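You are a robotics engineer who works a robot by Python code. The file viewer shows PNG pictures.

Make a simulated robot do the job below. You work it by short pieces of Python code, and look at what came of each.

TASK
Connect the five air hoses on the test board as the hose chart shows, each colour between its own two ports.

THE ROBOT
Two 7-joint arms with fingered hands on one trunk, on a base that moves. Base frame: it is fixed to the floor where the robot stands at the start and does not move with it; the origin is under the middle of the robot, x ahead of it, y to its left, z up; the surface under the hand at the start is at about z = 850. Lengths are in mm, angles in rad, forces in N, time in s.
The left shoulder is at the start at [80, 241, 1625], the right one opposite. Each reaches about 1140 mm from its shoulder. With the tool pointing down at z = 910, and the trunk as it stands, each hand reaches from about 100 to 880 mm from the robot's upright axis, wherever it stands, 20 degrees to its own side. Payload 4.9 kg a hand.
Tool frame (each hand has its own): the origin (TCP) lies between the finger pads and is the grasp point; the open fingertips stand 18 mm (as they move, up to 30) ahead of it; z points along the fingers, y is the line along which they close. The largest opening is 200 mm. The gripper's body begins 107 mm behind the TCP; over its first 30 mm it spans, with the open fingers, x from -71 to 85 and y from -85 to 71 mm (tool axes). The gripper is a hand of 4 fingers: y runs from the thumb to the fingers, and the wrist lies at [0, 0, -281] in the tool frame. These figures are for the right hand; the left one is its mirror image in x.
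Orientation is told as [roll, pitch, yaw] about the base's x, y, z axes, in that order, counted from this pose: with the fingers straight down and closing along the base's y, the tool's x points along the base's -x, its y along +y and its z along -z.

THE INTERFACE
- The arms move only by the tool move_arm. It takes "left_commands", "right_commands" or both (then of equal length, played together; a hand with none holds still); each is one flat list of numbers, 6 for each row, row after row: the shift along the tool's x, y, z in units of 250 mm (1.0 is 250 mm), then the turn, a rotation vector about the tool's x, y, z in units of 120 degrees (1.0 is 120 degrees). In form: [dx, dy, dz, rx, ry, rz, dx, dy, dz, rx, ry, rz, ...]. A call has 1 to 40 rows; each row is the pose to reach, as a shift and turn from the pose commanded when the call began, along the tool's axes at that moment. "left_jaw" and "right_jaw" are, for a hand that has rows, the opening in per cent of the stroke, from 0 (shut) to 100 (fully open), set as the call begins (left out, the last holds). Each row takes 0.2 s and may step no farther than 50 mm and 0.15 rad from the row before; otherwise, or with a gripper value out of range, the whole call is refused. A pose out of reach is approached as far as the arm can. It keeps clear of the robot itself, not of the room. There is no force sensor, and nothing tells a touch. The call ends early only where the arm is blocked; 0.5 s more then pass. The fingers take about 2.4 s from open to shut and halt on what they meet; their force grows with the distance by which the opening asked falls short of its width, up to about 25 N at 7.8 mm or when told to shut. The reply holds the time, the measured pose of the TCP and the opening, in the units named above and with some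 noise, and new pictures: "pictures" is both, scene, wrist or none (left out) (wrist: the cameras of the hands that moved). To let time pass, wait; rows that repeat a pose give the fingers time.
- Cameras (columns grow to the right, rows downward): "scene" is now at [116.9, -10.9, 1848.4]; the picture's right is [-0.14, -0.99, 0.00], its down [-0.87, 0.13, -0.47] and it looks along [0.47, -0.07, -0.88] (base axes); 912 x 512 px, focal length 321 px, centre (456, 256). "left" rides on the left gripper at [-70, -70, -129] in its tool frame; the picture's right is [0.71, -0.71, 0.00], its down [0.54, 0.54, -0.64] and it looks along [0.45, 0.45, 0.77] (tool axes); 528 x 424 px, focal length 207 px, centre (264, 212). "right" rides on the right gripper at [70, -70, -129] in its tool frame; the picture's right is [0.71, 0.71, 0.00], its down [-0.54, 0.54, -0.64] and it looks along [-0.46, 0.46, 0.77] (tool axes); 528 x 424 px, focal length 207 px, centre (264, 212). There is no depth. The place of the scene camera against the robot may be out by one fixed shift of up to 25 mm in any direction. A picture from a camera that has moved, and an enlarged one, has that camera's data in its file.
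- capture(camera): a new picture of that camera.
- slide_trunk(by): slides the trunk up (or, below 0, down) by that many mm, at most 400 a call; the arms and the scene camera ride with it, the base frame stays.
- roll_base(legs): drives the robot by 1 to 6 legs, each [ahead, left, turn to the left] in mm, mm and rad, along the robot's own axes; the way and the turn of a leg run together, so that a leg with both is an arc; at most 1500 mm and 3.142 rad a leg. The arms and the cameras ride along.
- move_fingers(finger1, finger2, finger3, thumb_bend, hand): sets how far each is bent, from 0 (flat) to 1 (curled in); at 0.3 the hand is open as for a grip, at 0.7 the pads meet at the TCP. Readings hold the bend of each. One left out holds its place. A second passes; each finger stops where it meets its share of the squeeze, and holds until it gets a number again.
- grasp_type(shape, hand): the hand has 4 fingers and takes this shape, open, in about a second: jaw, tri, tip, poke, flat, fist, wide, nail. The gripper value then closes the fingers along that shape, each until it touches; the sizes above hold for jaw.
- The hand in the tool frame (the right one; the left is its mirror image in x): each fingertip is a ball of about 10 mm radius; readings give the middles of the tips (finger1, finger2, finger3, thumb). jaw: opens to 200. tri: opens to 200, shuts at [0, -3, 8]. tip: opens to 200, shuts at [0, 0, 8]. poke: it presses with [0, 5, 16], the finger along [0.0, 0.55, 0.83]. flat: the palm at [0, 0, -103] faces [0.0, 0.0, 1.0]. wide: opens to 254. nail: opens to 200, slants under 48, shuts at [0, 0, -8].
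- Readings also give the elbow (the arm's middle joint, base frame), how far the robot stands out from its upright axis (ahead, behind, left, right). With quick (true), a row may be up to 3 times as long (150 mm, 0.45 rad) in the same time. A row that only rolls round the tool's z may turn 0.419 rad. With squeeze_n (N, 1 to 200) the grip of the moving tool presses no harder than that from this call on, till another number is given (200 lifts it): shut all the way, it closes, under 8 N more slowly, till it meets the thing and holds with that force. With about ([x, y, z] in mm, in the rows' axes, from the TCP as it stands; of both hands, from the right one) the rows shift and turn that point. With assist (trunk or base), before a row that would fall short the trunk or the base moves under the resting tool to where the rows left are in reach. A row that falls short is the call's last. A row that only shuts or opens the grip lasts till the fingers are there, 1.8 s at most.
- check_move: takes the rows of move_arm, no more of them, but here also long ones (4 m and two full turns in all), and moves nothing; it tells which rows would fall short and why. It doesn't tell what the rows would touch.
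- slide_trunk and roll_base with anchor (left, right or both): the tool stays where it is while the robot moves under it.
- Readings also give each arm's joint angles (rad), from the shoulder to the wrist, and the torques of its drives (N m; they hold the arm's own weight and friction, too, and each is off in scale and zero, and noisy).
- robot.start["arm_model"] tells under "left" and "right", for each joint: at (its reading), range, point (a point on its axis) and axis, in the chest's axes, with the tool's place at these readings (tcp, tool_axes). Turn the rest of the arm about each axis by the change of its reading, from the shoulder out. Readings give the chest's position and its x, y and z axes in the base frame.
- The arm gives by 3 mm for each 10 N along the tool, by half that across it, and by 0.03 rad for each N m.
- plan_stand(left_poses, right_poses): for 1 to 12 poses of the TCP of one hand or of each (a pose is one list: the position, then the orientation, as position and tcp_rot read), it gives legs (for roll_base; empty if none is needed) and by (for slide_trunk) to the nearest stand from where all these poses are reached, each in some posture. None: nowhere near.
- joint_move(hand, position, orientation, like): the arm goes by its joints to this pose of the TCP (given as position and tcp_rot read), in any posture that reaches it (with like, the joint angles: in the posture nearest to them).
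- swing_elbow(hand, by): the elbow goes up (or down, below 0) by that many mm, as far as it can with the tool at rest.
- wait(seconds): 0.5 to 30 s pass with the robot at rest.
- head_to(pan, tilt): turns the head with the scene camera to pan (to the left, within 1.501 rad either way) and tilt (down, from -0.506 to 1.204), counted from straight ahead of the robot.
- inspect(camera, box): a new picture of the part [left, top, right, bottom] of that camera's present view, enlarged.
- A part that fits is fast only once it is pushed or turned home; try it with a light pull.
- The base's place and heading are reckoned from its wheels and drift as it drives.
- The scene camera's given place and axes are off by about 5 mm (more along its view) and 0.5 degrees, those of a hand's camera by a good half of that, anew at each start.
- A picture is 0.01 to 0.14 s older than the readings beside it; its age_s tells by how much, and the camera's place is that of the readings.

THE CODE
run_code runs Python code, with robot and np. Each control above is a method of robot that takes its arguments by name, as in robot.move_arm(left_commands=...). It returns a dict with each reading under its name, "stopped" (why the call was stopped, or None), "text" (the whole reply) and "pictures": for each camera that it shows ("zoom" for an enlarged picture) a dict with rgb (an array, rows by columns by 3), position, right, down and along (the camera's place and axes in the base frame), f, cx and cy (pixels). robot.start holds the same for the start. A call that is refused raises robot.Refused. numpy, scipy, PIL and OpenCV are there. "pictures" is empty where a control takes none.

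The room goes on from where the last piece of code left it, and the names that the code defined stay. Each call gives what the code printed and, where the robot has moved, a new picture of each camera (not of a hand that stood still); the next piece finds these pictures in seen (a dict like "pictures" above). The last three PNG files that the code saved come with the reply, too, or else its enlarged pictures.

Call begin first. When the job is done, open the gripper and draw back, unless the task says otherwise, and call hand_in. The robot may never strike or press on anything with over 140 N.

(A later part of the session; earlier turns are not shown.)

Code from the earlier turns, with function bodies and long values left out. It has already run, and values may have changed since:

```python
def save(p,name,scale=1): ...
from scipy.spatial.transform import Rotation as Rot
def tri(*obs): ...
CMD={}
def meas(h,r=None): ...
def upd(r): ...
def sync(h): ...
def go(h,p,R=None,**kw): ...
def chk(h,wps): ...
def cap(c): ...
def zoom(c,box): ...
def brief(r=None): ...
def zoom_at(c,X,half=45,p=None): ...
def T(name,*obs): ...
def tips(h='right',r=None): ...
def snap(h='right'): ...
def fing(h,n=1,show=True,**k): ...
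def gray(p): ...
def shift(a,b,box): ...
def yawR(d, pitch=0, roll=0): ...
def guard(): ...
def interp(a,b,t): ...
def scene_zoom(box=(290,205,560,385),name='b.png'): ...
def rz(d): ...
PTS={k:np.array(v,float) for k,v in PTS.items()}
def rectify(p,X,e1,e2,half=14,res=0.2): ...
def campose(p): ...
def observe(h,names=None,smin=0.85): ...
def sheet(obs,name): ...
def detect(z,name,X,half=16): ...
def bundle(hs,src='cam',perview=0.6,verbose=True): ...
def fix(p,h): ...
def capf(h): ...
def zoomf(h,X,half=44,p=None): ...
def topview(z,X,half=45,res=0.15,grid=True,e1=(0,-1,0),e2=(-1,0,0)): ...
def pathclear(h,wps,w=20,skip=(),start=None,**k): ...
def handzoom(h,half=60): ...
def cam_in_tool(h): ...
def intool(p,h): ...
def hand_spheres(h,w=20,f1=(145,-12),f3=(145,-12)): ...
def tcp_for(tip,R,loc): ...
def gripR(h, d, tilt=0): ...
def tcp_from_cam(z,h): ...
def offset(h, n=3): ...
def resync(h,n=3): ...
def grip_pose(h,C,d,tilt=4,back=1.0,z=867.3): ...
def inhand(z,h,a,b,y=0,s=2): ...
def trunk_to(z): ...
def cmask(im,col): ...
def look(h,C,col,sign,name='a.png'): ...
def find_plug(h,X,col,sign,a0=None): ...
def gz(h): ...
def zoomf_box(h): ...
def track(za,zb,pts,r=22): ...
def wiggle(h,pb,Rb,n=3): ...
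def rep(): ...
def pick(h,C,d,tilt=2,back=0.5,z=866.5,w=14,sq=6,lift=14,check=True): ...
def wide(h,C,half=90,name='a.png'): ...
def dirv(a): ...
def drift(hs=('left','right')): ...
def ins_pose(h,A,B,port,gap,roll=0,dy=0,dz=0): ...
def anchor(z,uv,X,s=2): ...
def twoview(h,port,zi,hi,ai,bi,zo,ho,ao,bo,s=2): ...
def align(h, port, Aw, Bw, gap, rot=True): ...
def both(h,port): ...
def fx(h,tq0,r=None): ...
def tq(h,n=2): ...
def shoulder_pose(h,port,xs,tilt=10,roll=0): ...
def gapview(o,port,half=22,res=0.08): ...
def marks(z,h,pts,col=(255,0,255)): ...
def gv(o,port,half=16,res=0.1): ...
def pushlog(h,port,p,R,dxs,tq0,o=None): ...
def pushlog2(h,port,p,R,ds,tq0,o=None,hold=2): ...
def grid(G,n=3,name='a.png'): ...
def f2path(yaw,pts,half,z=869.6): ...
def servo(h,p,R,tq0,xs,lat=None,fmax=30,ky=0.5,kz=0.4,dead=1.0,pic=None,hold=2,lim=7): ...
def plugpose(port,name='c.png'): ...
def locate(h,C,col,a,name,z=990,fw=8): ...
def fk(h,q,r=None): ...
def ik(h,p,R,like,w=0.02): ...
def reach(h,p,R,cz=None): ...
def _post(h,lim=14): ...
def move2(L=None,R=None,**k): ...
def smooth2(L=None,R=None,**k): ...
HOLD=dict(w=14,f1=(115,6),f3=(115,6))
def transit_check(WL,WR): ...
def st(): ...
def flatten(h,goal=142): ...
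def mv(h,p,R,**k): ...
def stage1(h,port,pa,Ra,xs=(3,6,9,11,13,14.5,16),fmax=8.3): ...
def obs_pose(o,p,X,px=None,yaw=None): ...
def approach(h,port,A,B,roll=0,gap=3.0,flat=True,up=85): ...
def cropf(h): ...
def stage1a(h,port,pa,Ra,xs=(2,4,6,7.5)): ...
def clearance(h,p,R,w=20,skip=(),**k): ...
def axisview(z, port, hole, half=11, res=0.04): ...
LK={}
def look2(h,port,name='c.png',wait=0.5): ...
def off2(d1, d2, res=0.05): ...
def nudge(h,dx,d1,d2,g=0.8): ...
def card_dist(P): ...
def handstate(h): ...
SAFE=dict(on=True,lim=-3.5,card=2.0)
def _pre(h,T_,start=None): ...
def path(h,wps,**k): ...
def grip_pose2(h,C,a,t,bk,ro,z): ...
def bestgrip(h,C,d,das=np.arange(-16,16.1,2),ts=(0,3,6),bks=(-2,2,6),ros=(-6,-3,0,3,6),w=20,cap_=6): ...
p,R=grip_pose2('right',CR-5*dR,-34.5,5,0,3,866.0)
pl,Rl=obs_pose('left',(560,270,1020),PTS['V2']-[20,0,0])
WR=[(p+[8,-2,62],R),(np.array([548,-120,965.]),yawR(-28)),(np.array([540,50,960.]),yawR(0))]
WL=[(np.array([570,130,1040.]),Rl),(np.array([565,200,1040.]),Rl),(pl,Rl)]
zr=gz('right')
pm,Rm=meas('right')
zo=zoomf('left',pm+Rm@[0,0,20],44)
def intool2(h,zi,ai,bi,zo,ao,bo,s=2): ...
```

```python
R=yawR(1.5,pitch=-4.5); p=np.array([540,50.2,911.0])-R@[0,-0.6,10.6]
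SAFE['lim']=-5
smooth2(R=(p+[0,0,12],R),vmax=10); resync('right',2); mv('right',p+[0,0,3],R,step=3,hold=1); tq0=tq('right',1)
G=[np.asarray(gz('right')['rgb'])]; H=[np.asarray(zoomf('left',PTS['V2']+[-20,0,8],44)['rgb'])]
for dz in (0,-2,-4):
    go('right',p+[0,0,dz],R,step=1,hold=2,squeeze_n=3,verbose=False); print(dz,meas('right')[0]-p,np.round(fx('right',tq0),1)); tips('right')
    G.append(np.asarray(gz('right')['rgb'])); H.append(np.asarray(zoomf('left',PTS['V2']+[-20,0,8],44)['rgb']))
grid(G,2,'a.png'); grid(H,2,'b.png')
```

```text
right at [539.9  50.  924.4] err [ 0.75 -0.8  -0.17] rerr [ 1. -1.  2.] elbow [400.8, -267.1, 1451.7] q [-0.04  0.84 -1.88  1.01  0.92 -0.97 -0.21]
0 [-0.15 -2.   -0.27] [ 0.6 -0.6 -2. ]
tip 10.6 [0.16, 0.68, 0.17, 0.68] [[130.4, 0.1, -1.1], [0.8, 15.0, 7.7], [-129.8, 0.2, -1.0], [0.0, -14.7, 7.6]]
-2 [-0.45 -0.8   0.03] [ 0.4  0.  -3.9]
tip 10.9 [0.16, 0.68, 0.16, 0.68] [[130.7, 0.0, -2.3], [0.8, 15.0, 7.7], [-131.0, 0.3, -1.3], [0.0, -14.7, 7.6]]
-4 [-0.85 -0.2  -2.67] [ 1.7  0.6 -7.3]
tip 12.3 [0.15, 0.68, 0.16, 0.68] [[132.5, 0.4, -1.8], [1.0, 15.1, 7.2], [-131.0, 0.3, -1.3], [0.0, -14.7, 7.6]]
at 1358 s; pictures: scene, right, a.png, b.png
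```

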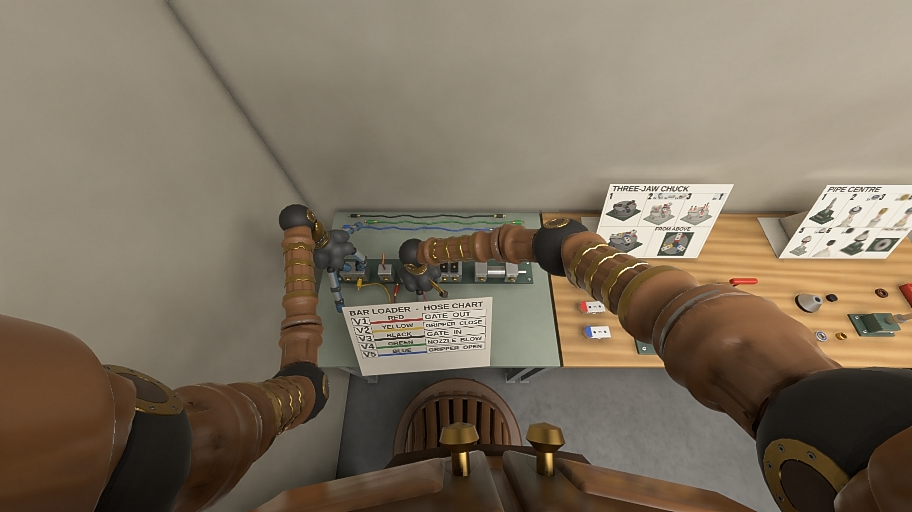

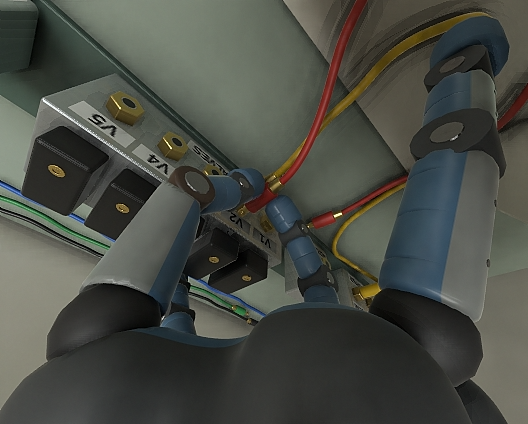

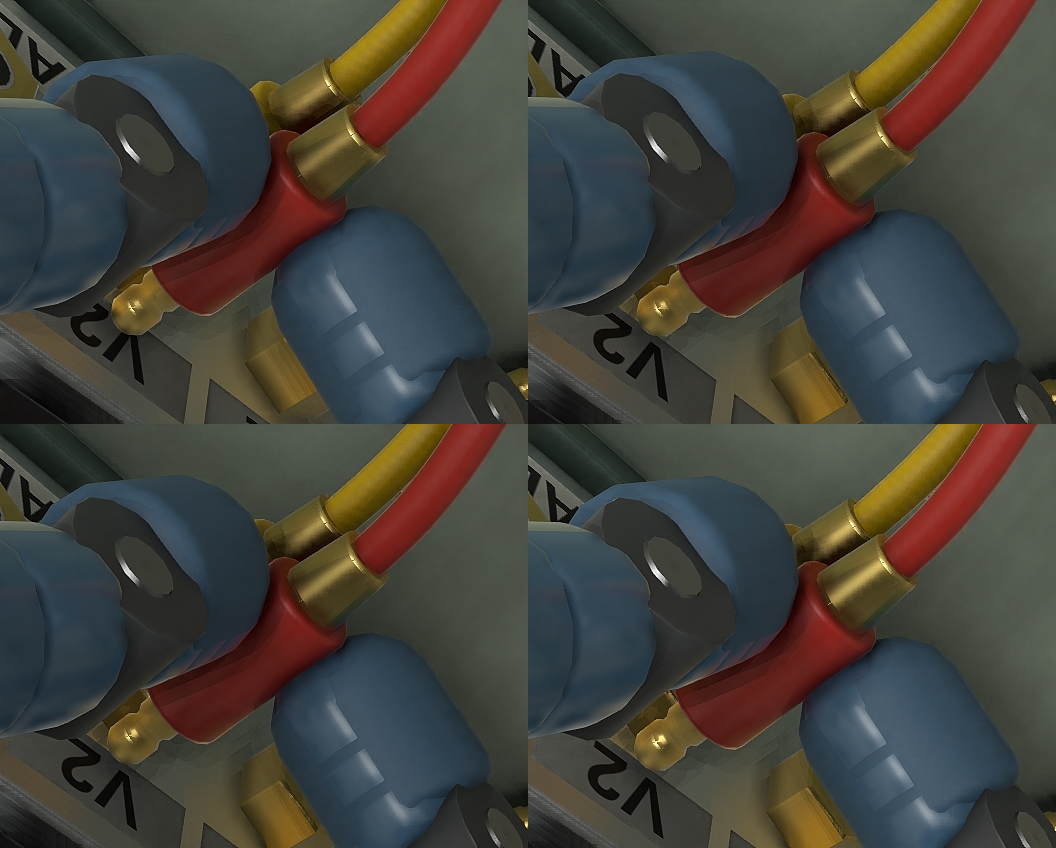

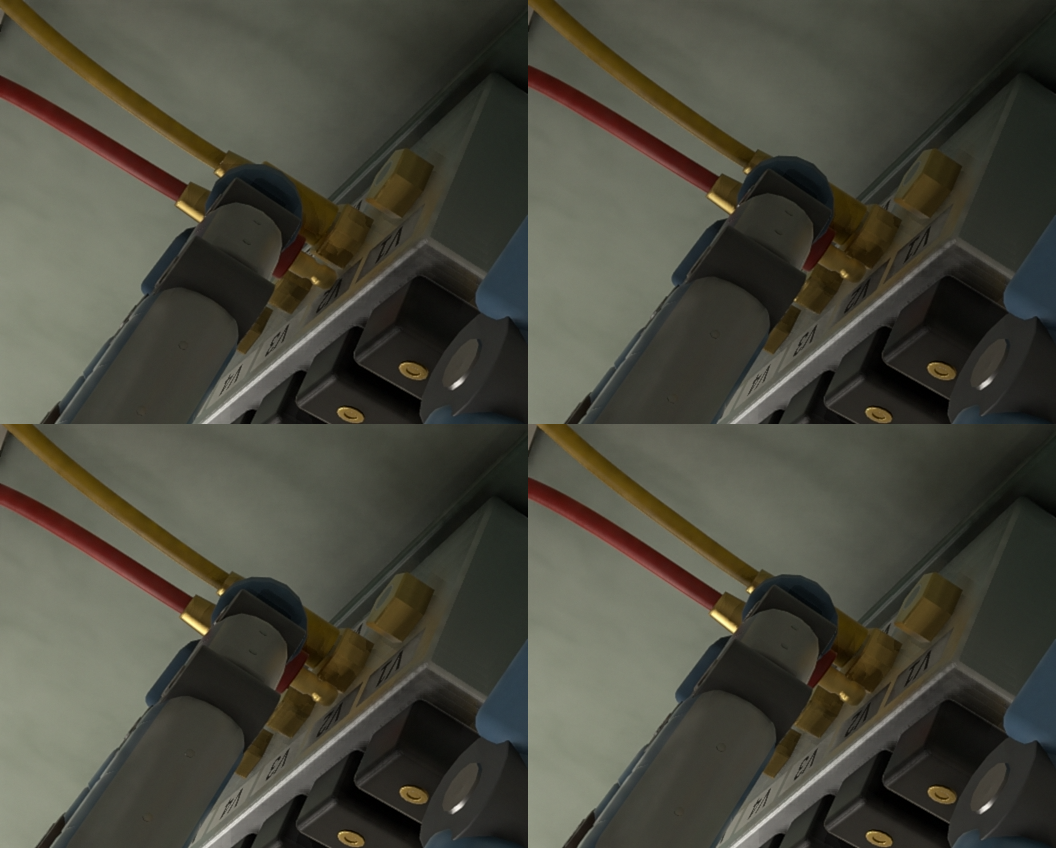

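```python
G=[G[0]]
for dz in (-5.5,-7,-8.5):
    go('right',p+[0,0,dz],R,step=1,hold=3,squeeze_n=2,verbose=False); F=fx('right',tq0); print(dz,meas('right')[0]-p,np.round(F,1)); tips('right')
    G.append(np.asarray(gz('right')['rgb']))
    if F[2]<-14: break
grid(G,2,'a.png'); save(zoomf('left',PTS['V2']+[-20,0,8],44),'b.png')
```

```text
-5.5 [ 1.05 -1.   -4.87] [ 0.1  0.  -3.4]
tip 12.3 [0.12, 0.67, 0.12, 0.67] [[135.0, -0.6, -5.4], [0.0, 15.7, 8.4], [-136.3, -0.4, -4.3], [0.1, -15.1, 6.7]]
-7 [-0.35 -1.4  -6.07] [ 0.4 -0.4 -4.3]
tip 12.3 [0.12, 0.67, 0.12, 0.67] [[136.0, 0.1, -5.0], [0.0, 15.7, 8.4], [-136.3, -0.4, -4.3], [0.1, -15.1, 6.7]]
-8.5 [ 0.45 -1.5  -8.27] [-0.4  0.1 -1.3]
tip 12.4 [0.12, 0.68, 0.12, 0.67] [[136.5, 0.4, -6.8], [0.0, 15.7, 8.4], [-135.8, -0.7, -6.1], [0.1, -15.1, 6.7]]
at 1361 s; pictures: scene, right, a.png, b.png
```

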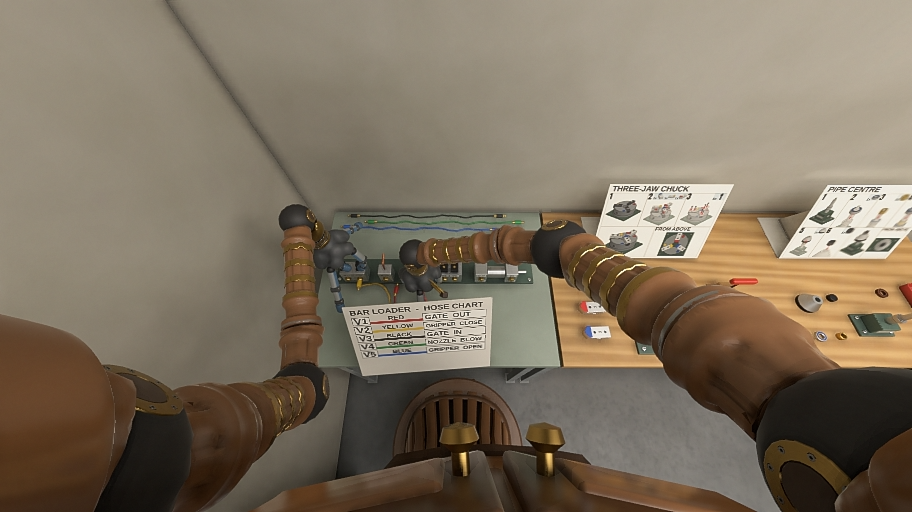

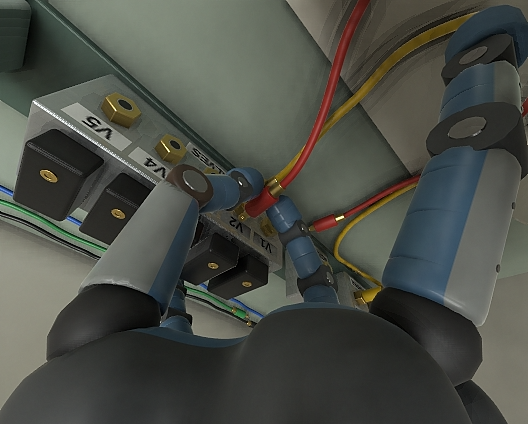

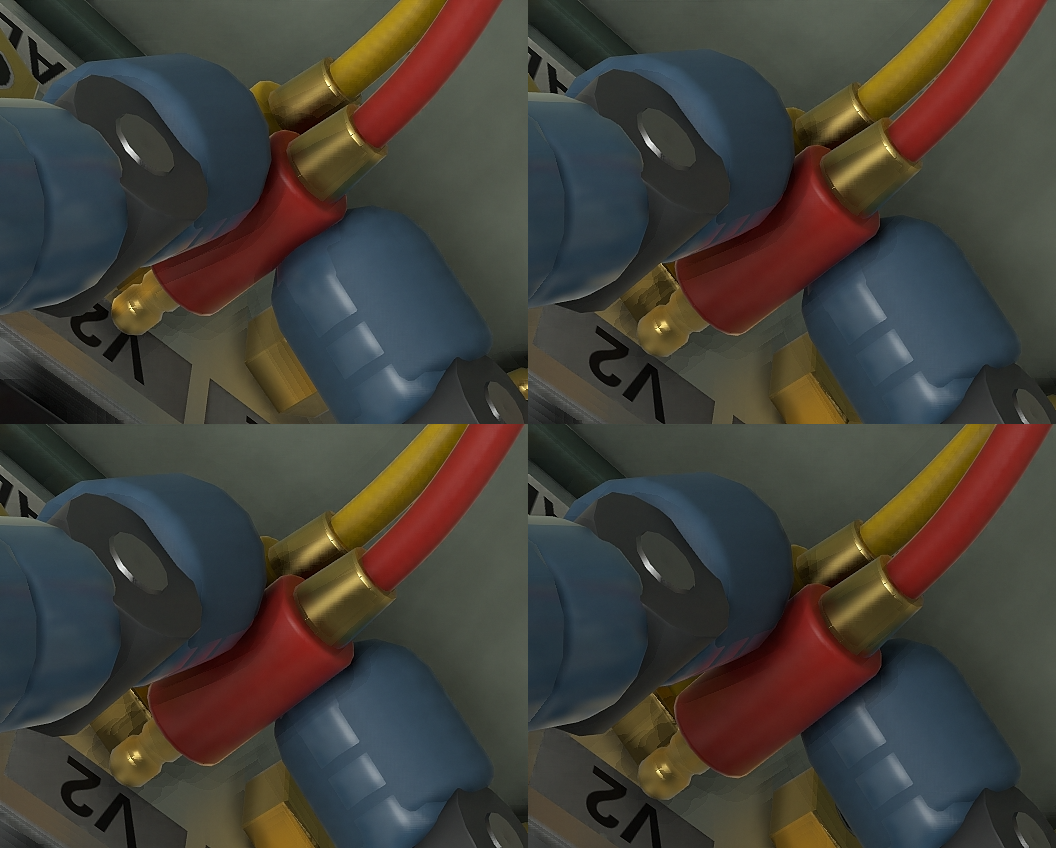

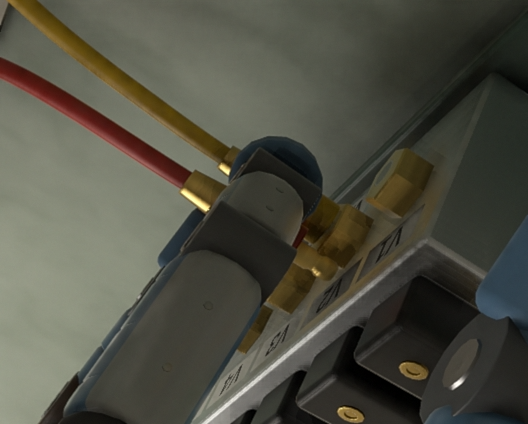

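```python
SAFE['lim']=-3.5
path('right',[(p+[0,0,-7.5],R),(p+[0,0,-5],R),(p+[0,0,30],R)],step=7,squeeze_n=6,hold=1); tips('right')
zr=gz('right'); pm,Rm=meas('right'); zo=zoomf('left',pm+Rm@[0,0,20],44); save(zr,'a.png',2); save(zo,'b.png',2)
pl,Rl=obs_pose('left',(570,50,1005),PTS['OUT']-[20,0,0])
WR=[(np.array([555,10,985.]),R),(np.array([555,-157,985.]),R)]
print(pathclear('right',WR,**HOLD))
```

```text
right at [539.2  49.3 951.3] err [ 0.05 -1.5  -0.27] rerr [ 1. -1.  4.] w 11.7 t 1362.8
tip 11.7 [0.26, 0.68, 0.26, 0.68] [[115.5, 0.6, 6.0], [0.3, 15.2, 8.6], [-115.7, -0.6, 6.1], [-0.5, -15.1, 8.6]]
[(8.9, 'coil', 'f3'), (14.3, 'card', 'f1'), (19.3, 'man', 'f3'), (30.0, 'plugV2', 'th')]
at 1363 s; pictures: scene, right, a.png, b.png
```

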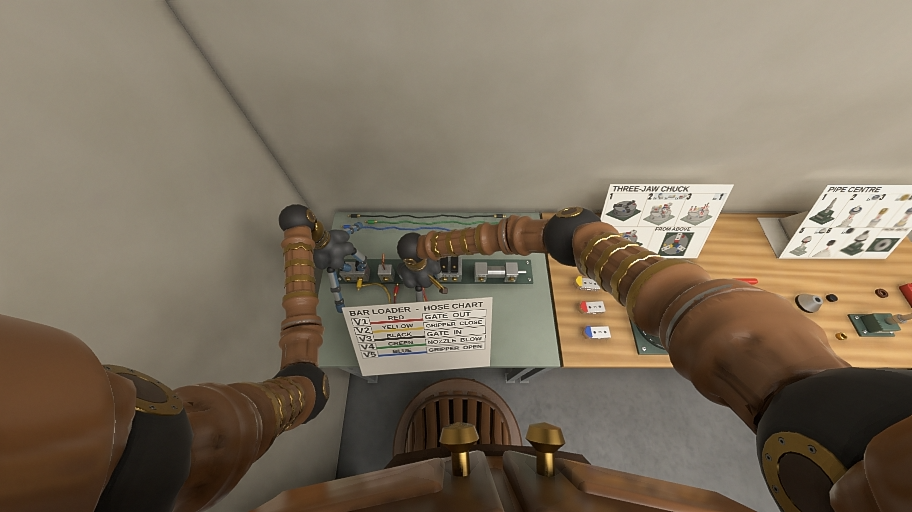

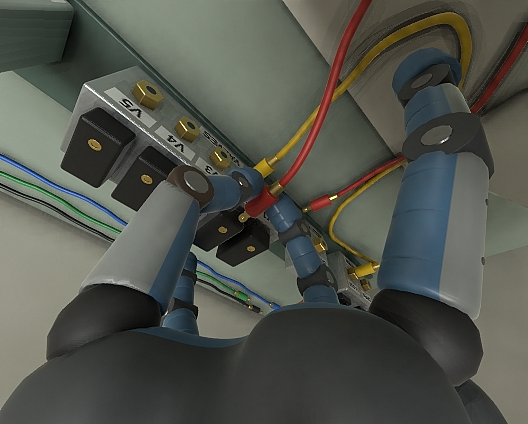

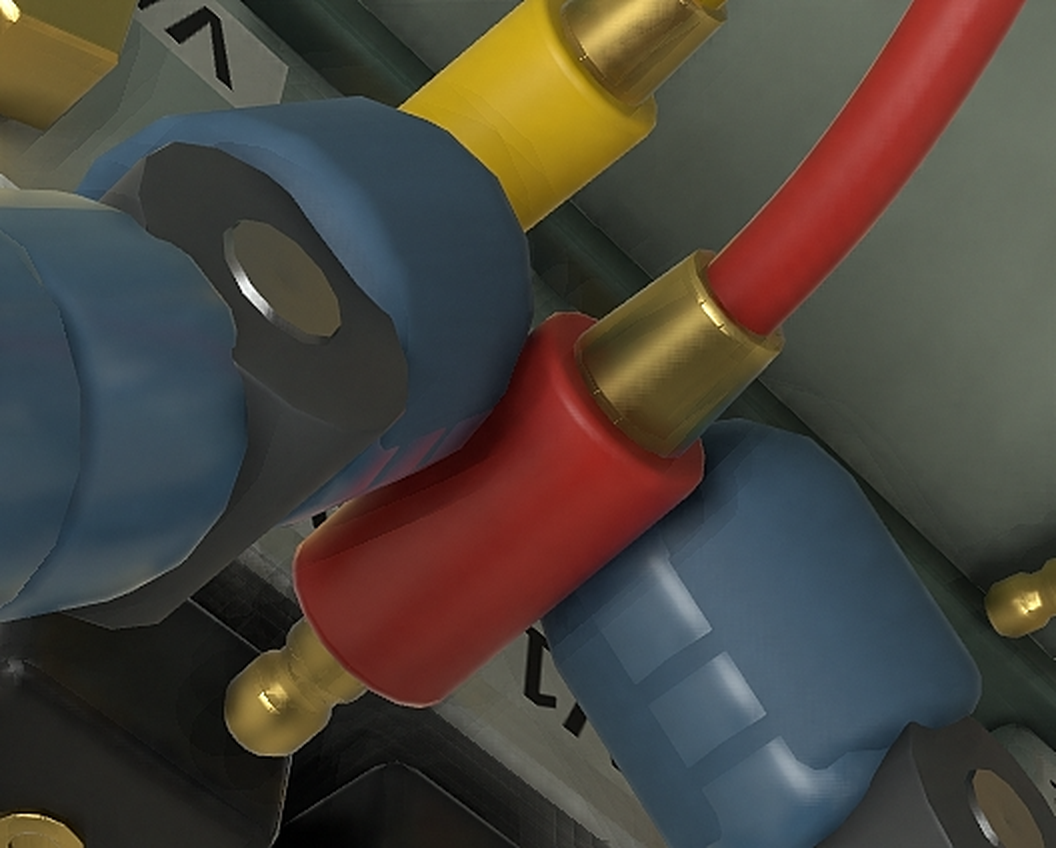

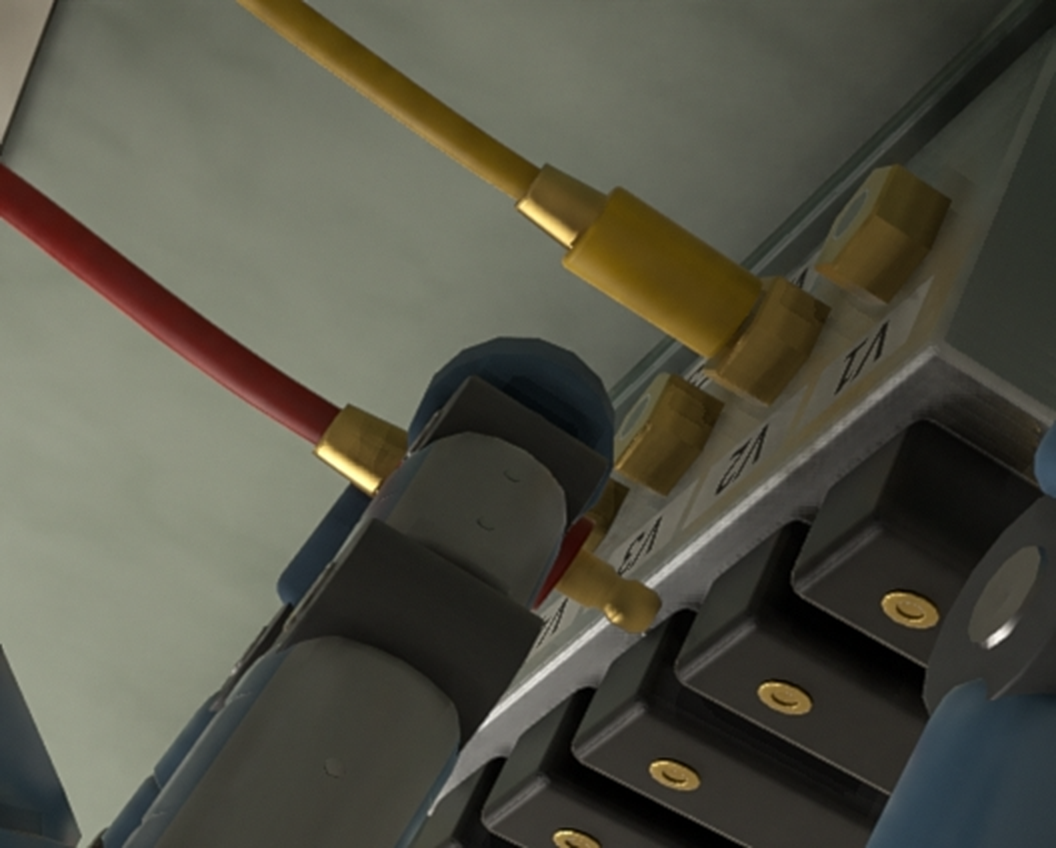

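```python
A,B=intool2('right',zr,(279,703),(745,297),zo,(633,606),(332,429))
smooth2(R=WR[0],L=((565,230,1040),CMD['left'][1]),vmax=22); smooth2(R=WR[1],L=((570,90,1040),Rl),vmax=24); smooth2(L=(pl,Rl)); st()
p,R=ins_pose('right',A,B,'OUT',3.5); print(p,np.degrees(Rot.from_matrix(R@yawR(0).T).as_rotvec()))
print(pathclear('right',[(p+[0,0,60],R),(p,R),(p+[20,0,0],R)],**HOLD))
```

```text
A [-26.33   1.56   4.43] [0.9, 0.9] B [20.38 -0.3   4.7 ] [0.6, 0.6] 46.74931641087673
L [570.0, 48.1, 1003.0] 22.8 elb [168.3, 192.7, 1320.7] [ 0.69  0.14 -0.89  1.48  0.36 -1.55 -1.44] | R [554.4, -157.8, 985.7] 11.6 [ 0.55  1.   -2.17  1.5   0.85 -1.02 -0.24]
[ 528.81 -157.6   900.58] [ 0.    0.33 -2.27]
[(1.4, 'cylO', 'f3'), (3.6, 'hexOUT', 'f2'), (16.2, 'man', 'f2'), (17.4, 'barrel', 'f3')]
at 1368 s; pictures: scene, right, left
```

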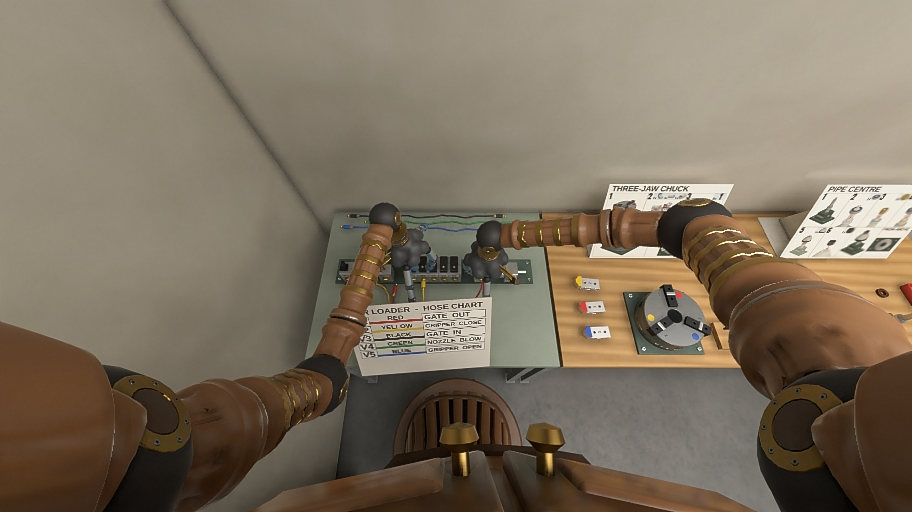

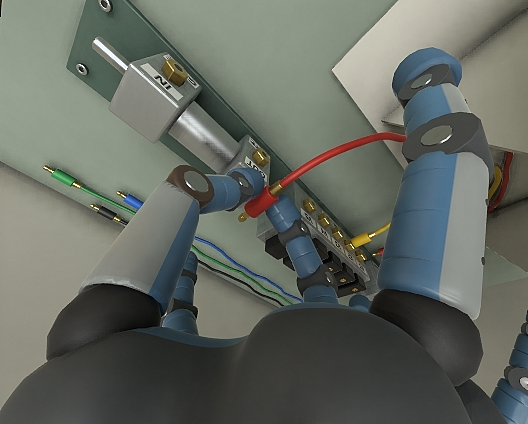

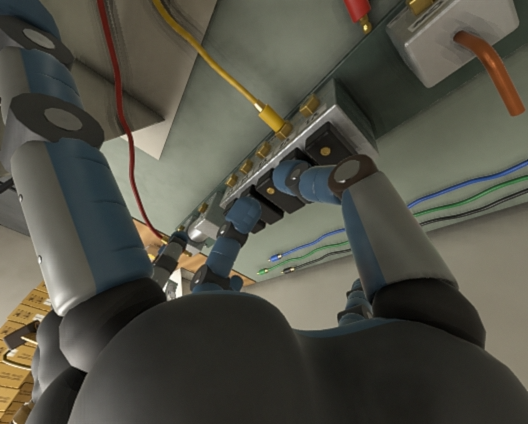

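```python
zi,zo=approach('right','OUT',A,B,flat=False,gap=3.5,up=55)
```

```text
[(19.6, 'cylO', 'f3'), (35.7, 'card', 'palm'), (40.5, 'barrel', 'f3'), (42.7, 'hexOUT', 'f2')] [(8.9, 'hexOUT', 'f2'), (19.3, 'cylO', 'f3'), (21.3, 'man', 'f2'), (25.0, 'barrel', 'th')]
right at [ 529.6 -157.5  901.3] err [0.79 0.1  0.72] rerr [-1.  5.  2.] elbow [386.8, -438.6, 1454.8] q [ 0.48  0.87 -2.15  1.25  0.94 -0.93 -0.33]
tip 10.7 [0.26, 0.68, 0.27, 0.68] [[115.5, 0.6, 6.0], [0.3, 15.2, 8.6], [-115.6, -0.7, 6.2], [-0.3, -14.1, 6.3]]
at 1374 s; pictures: scene, right, a.png, b.png
```

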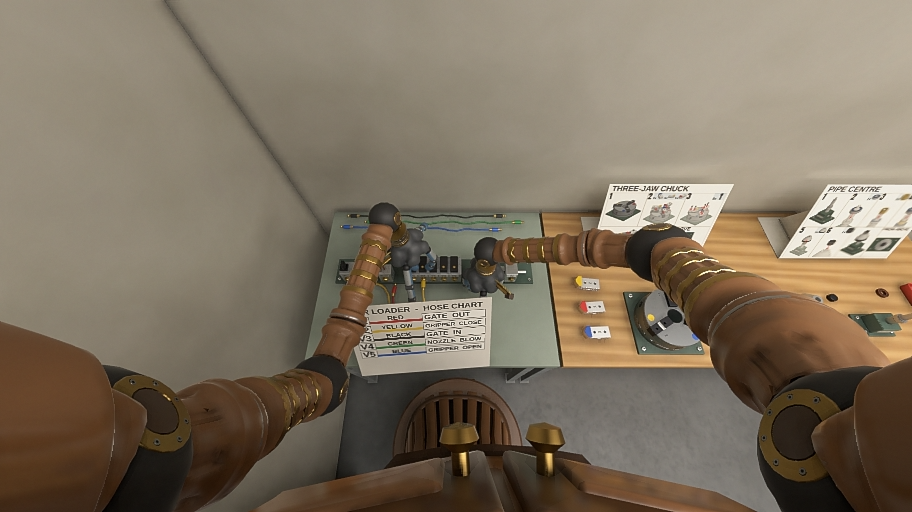

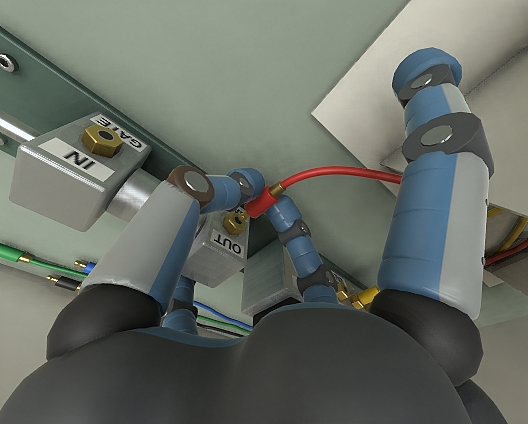

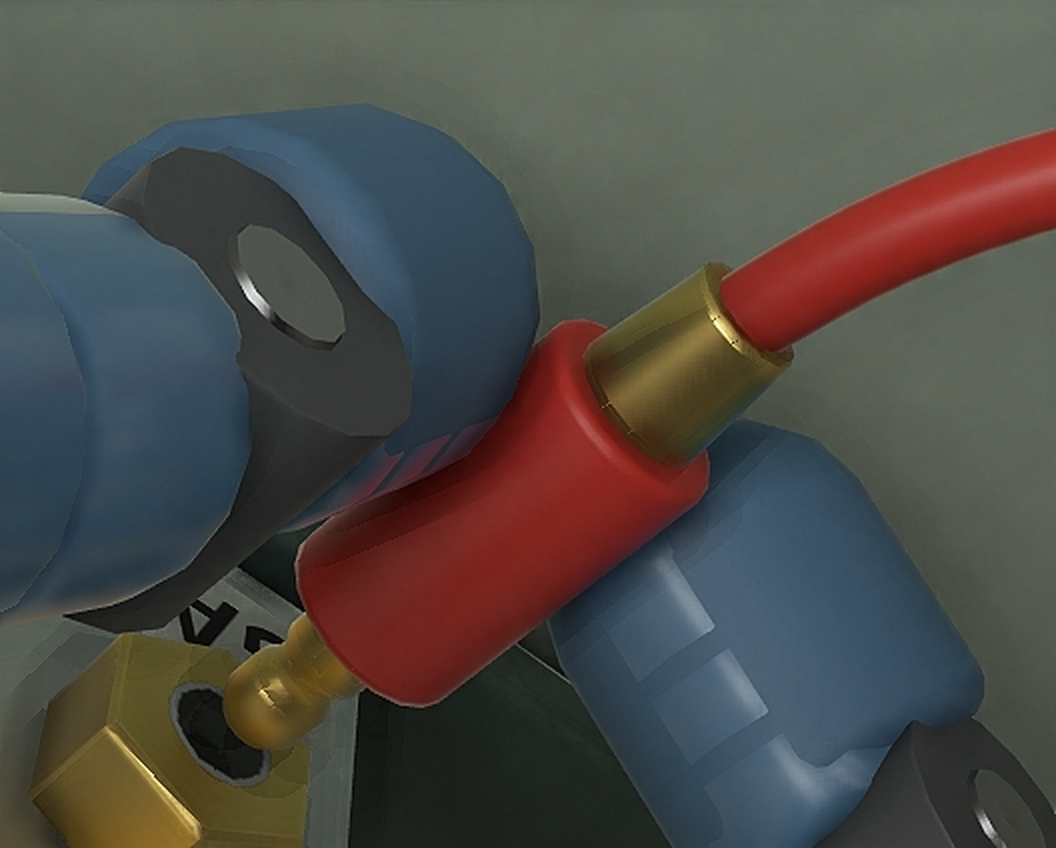

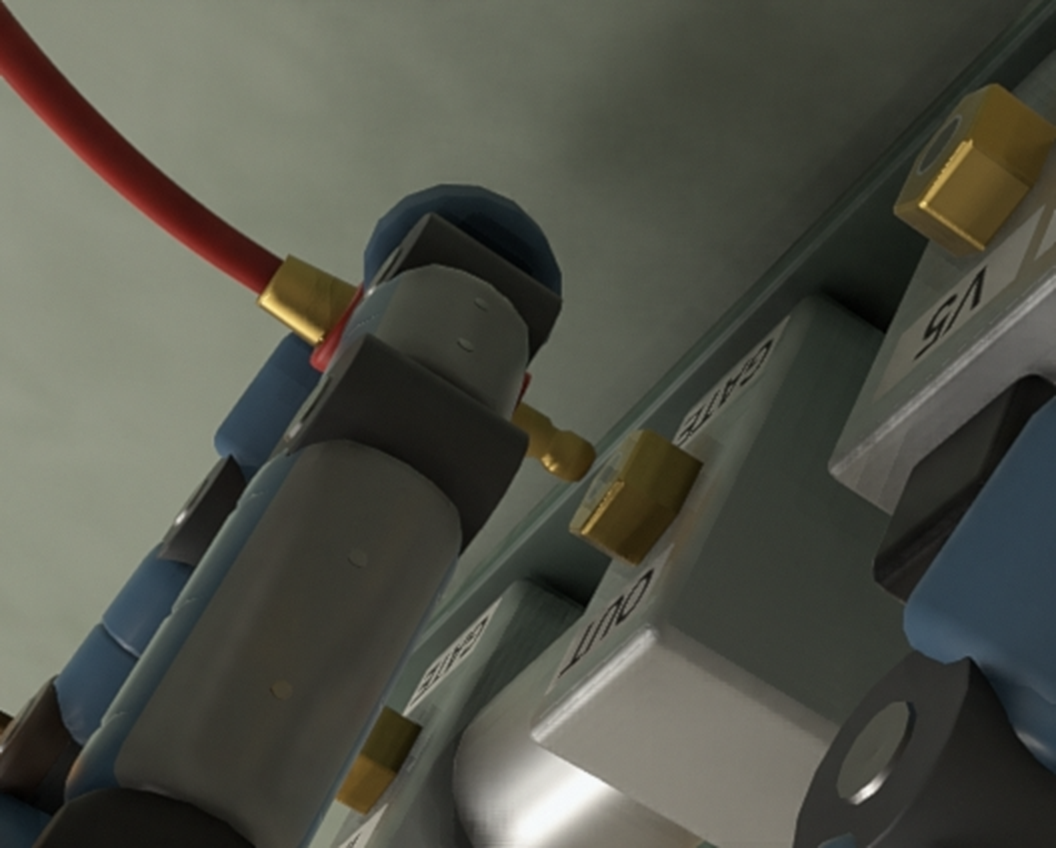

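```python
Aw,Bw=twoview('right','OUT',zi,(220,733),(277,696),(755,308),zo,(603,478),(568,456),(274,277))
gap=PTS['OUT'][0]-Aw[0]-3.5
pa,Ra=align('right','OUT',Aw,Bw,gap); print(gap,pa-CMD['right'][0],np.degrees(Rot.from_matrix(Ra@CMD['right'][1].T).as_rotvec()))
```

```text
A-port [-6.01  0.59  0.39] [0.0, 0.0] B-port [-52.87   1.56   1.39] [0.3, 0.3] len 46.9 yaw/pitch deg [-1.18 -1.23]
in tool A [-27.23   1.26   4.72] B [19.64  0.49  4.16]
2.513382572387968 [-0.05 -1.16 -0.97] [ 0.   -1.23  1.18]
at 1374 s; pictures: none, as the robot has not moved
```

```python
pa,Ra=CMD['right']; pa=pa+[0,-0.5,-0.3]; tq0=tq('right',1)
go('right',pa+[7.5,0,0],Ra,step=1.5,hold=1,verbose=False); print(np.round(fx('right',tq0),1),meas('right')[0]-pa); look2('right','OUT',wait=0); save(LK['zi'],'a.png')
```

```text
[ 0.4 -0.8 -0.3] [6.79 0.3  1.02]
tip 10.7 [0.26, 0.68, 0.27, 0.68] [[115.5, 0.6, 6.0], [2.2, 15.0, 7.4], [-115.6, -0.7, 6.2], [-0.3, -14.1, 6.3]]
at 1376 s; pictures: scene, right, c.png, a.png
```

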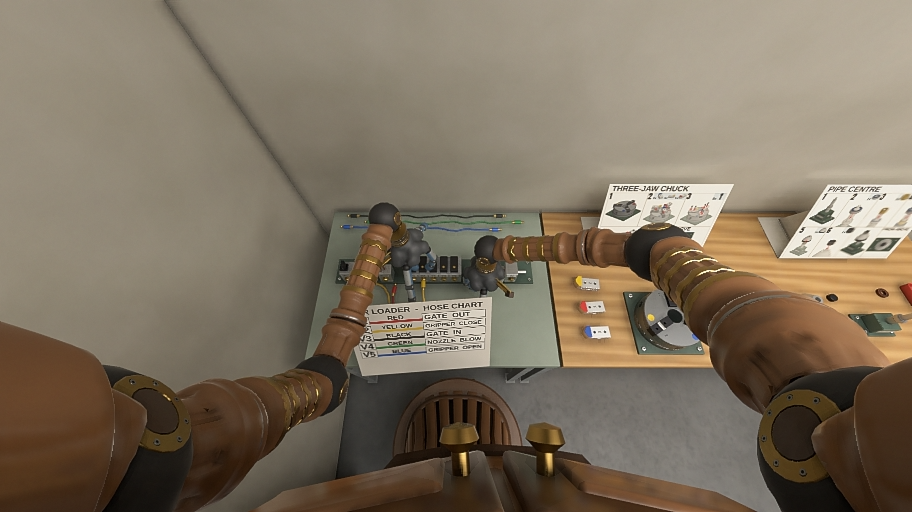

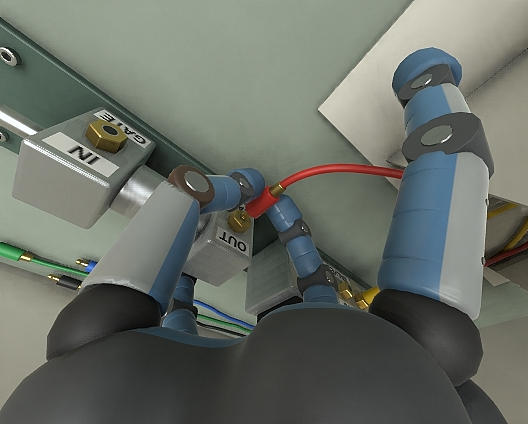

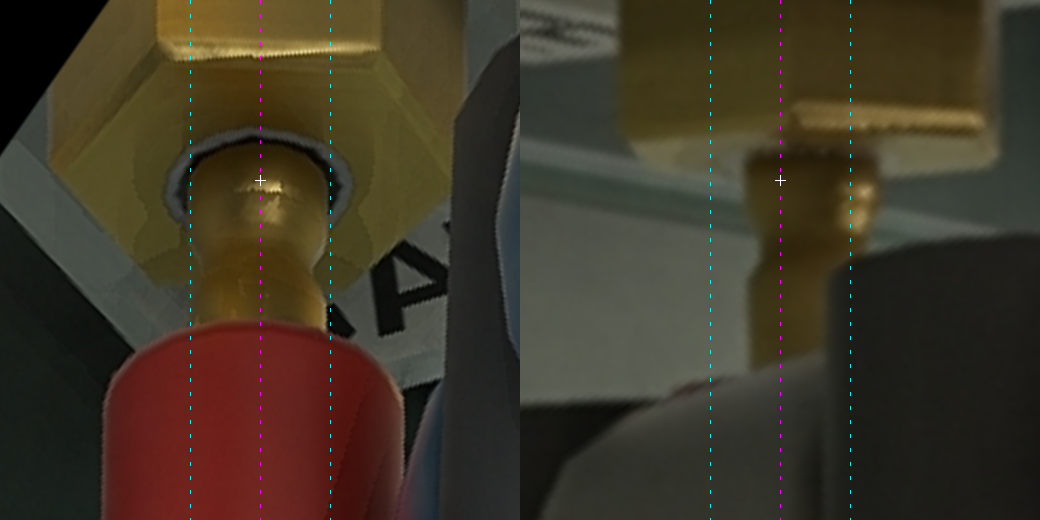

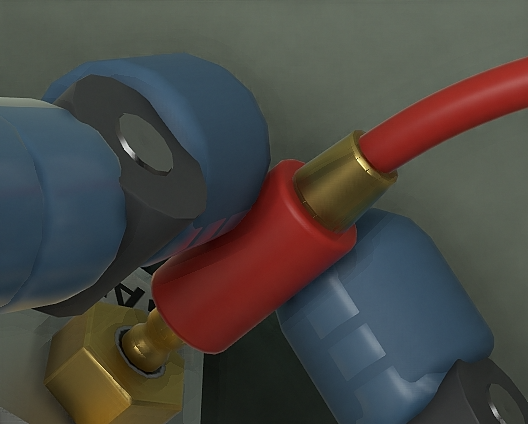

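```python
lat=np.array([0,-0.6,0])
go('right',pa+[16.5,0,0]+lat,Ra,step=1.3,hold=1,verbose=False,squeeze_n=16); print(np.round(fx('right',tq0),1),meas('right')[0]-pa); look2('right','OUT',wait=0); save(LK['zi'],'a.png')
```

```text
[ 7.4  0.2 -0.4] [12.09  0.   -0.18]
tip 11.2 [0.26, 0.69, 0.26, 0.68] [[115.5, 0.6, 6.0], [2.9, 14.6, 6.6], [-115.6, 0.3, 6.2], [-0.3, -14.1, 6.3]]
at 1378 s; pictures: scene, right, c.png, a.png
```

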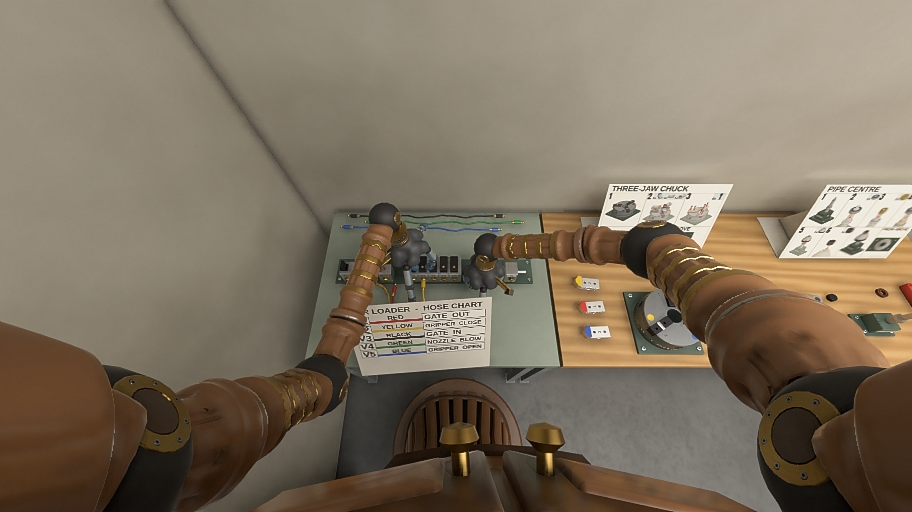

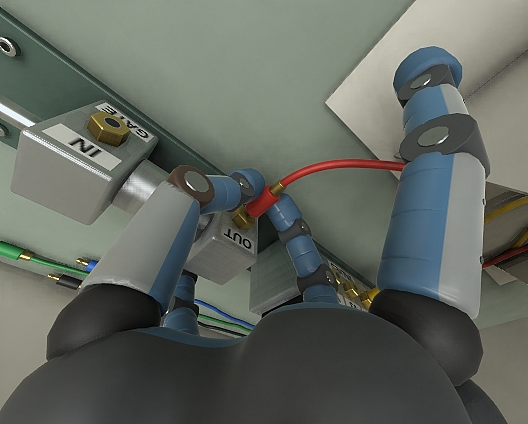

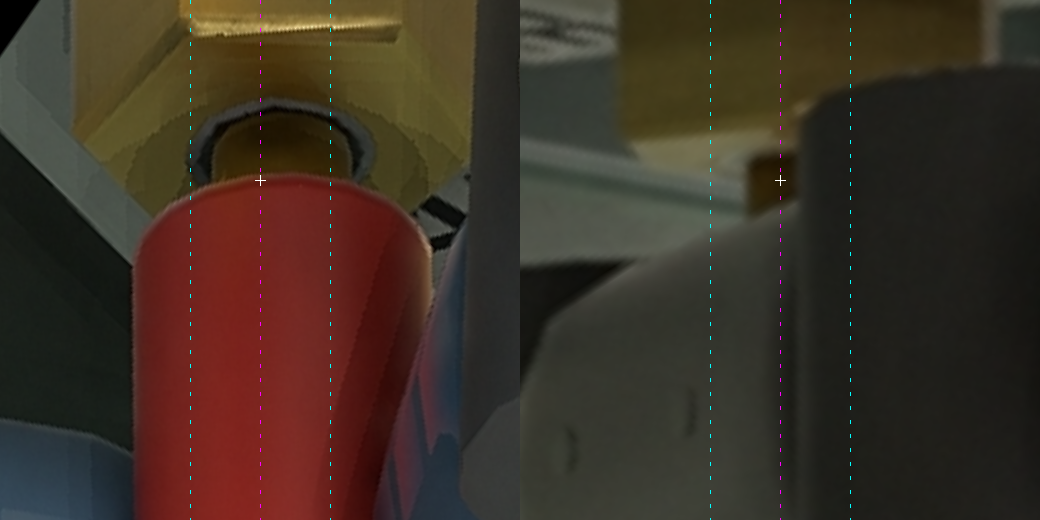

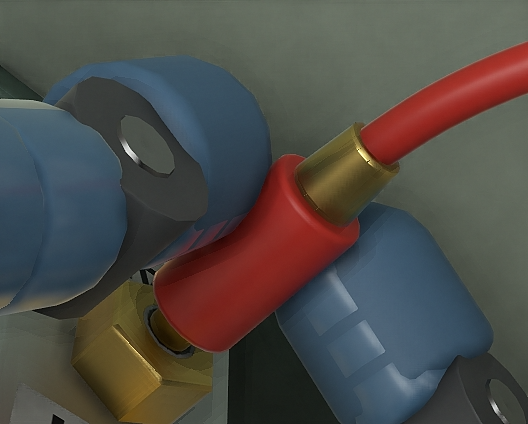

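```python
go('right',pa+[18,-0.8,0],Ra,step=1.5,hold=0,verbose=False,squeeze_n=25)
def ownview(h,port): return axisview(gz(h),port,None,13,0.08)[0]
lat,G=servo('right',pa,Ra,tq0,[21,24,27,30,32],lat=(-1.2,0.2),fmax=21,hold=1,pic=lambda:ownview('right','OUT'))
grid(G,3); save(gz('right'),'b.png')
```

```text
dx 21 lat [-1.2  0.2] trav [13.8  0.  -0.9] F [12.5  0.3 -0.5] tips [ 1.8 14.7  7.3] [  0.3 -13.1   7.3] mid [ 541.4 -157.3  892.1]
dx 24 lat [-1.2  0.2] trav [16.1 -0.3 -1.9] F [15.3  0.2 -0.2] tips [ 3.  13.5  6.8] [  0.3 -13.1   7.3] mid [ 543.1 -158.1  891.4]
Traceback (most recent call last):
  File "code117", line 5, in servo
    go(h,p+[dx,lat[0],lat[1]],R,step=1.5,hold=hold,verbose=False)
    ~~^^^^^^^^^^^^^^^^^^^^^^^^^^^^^^^^^^^^^^^^^^^^^^^^^^^^^^^^^^^
  File "code3", line 42, in go
    def go(h,p,R=None,**kw): return path(h,[(p,R)],**kw)
                                    ~~~~^^^^^^^^^^^^^^^^
  File "code160", line 27, in path
    for w in wps: _pre(h,w,s_); s_=(np.array(w[0],float),s_[1] if w[1] is None else w[1])
                  ~~~~^^^^^^^^
  File "code160", line 24, in _pre
    if d<(SAFE['card'] if n=='card' else SAFE['lim']) and d<c0[n]-0.7: raise RuntimeError('%s would touch %s with %s (%.1f)'%(h,n,m,d))
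                                                                       ^^^^^^^^^^^^^^^^^^^^^^^^^^^^^^^^^^^^^^^^^^^^^^^^^^^^^^^^^^^^^^^^
RuntimeError: right would touch hexOUT with f2 (-4.5)
at 1381 s; pictures: scene, right, 1970_zoom.png, 1972_zoom.png
```

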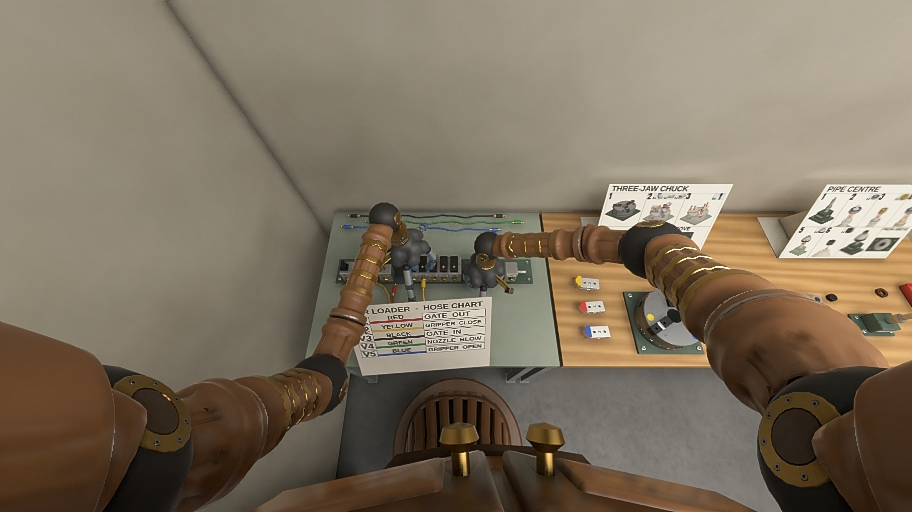

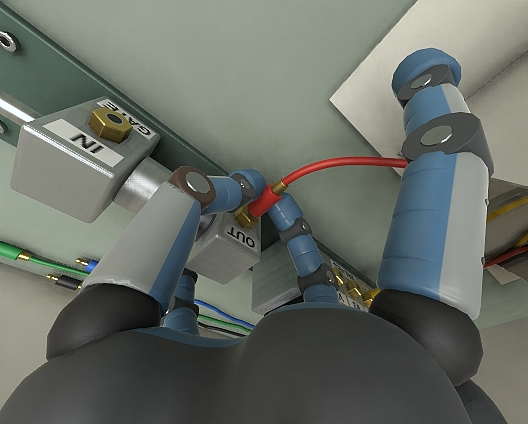

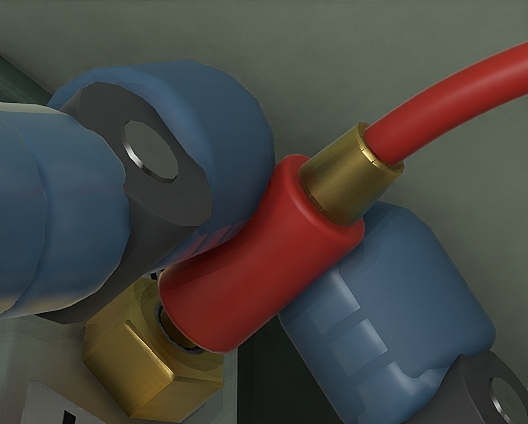

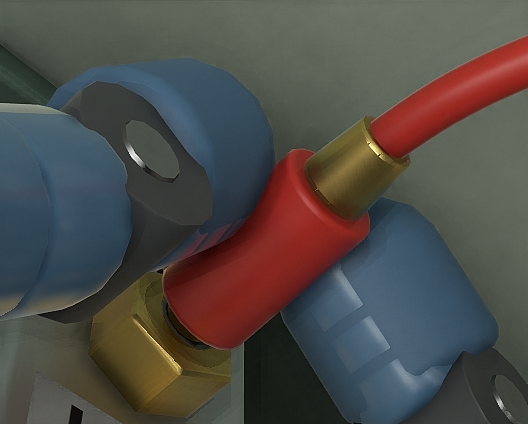

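```python
_servo=servo
def servo(*a,**k):
    SAFE['on']=False
    try: return _servo(*a,**k)
    finally: SAFE['on']=True
lat,G=servo('right',pa,Ra,tq0,[27,30,32],lat=(-1.5,0.8),fmax=20,hold=1,pic=lambda:ownview('right','OUT'))
grid(G,3); save(gz('right'),'b.png')
```

```text
dx 27 lat [-1.5  0.8] trav [20.1  1.7 -0.4] F [13.1 -0.5  1. ] tips [ 2.1 13.8  7.3] [  0.3 -13.1   7.3] mid [ 547.6 -156.   892.6]
dx 30 lat [-1.5  0.4] trav [22.3  0.5 -1.4] F [13.8  0.2  4.1] tips [ 4.2 13.   7.2] [  0.3 -13.1   7.3] mid [ 548.7 -157.6  891.7]
dx 32 lat [-1.5 -1.1] trav [24.   1.4 -3.3] F [15.2 -0.1 -1.5] tips [ 5.7 12.3  6.3] [  0.3 -13.1   7.3] mid [ 549.7 -157.   890.3]
at 1384 s; pictures: scene, right, a.png, b.png
```

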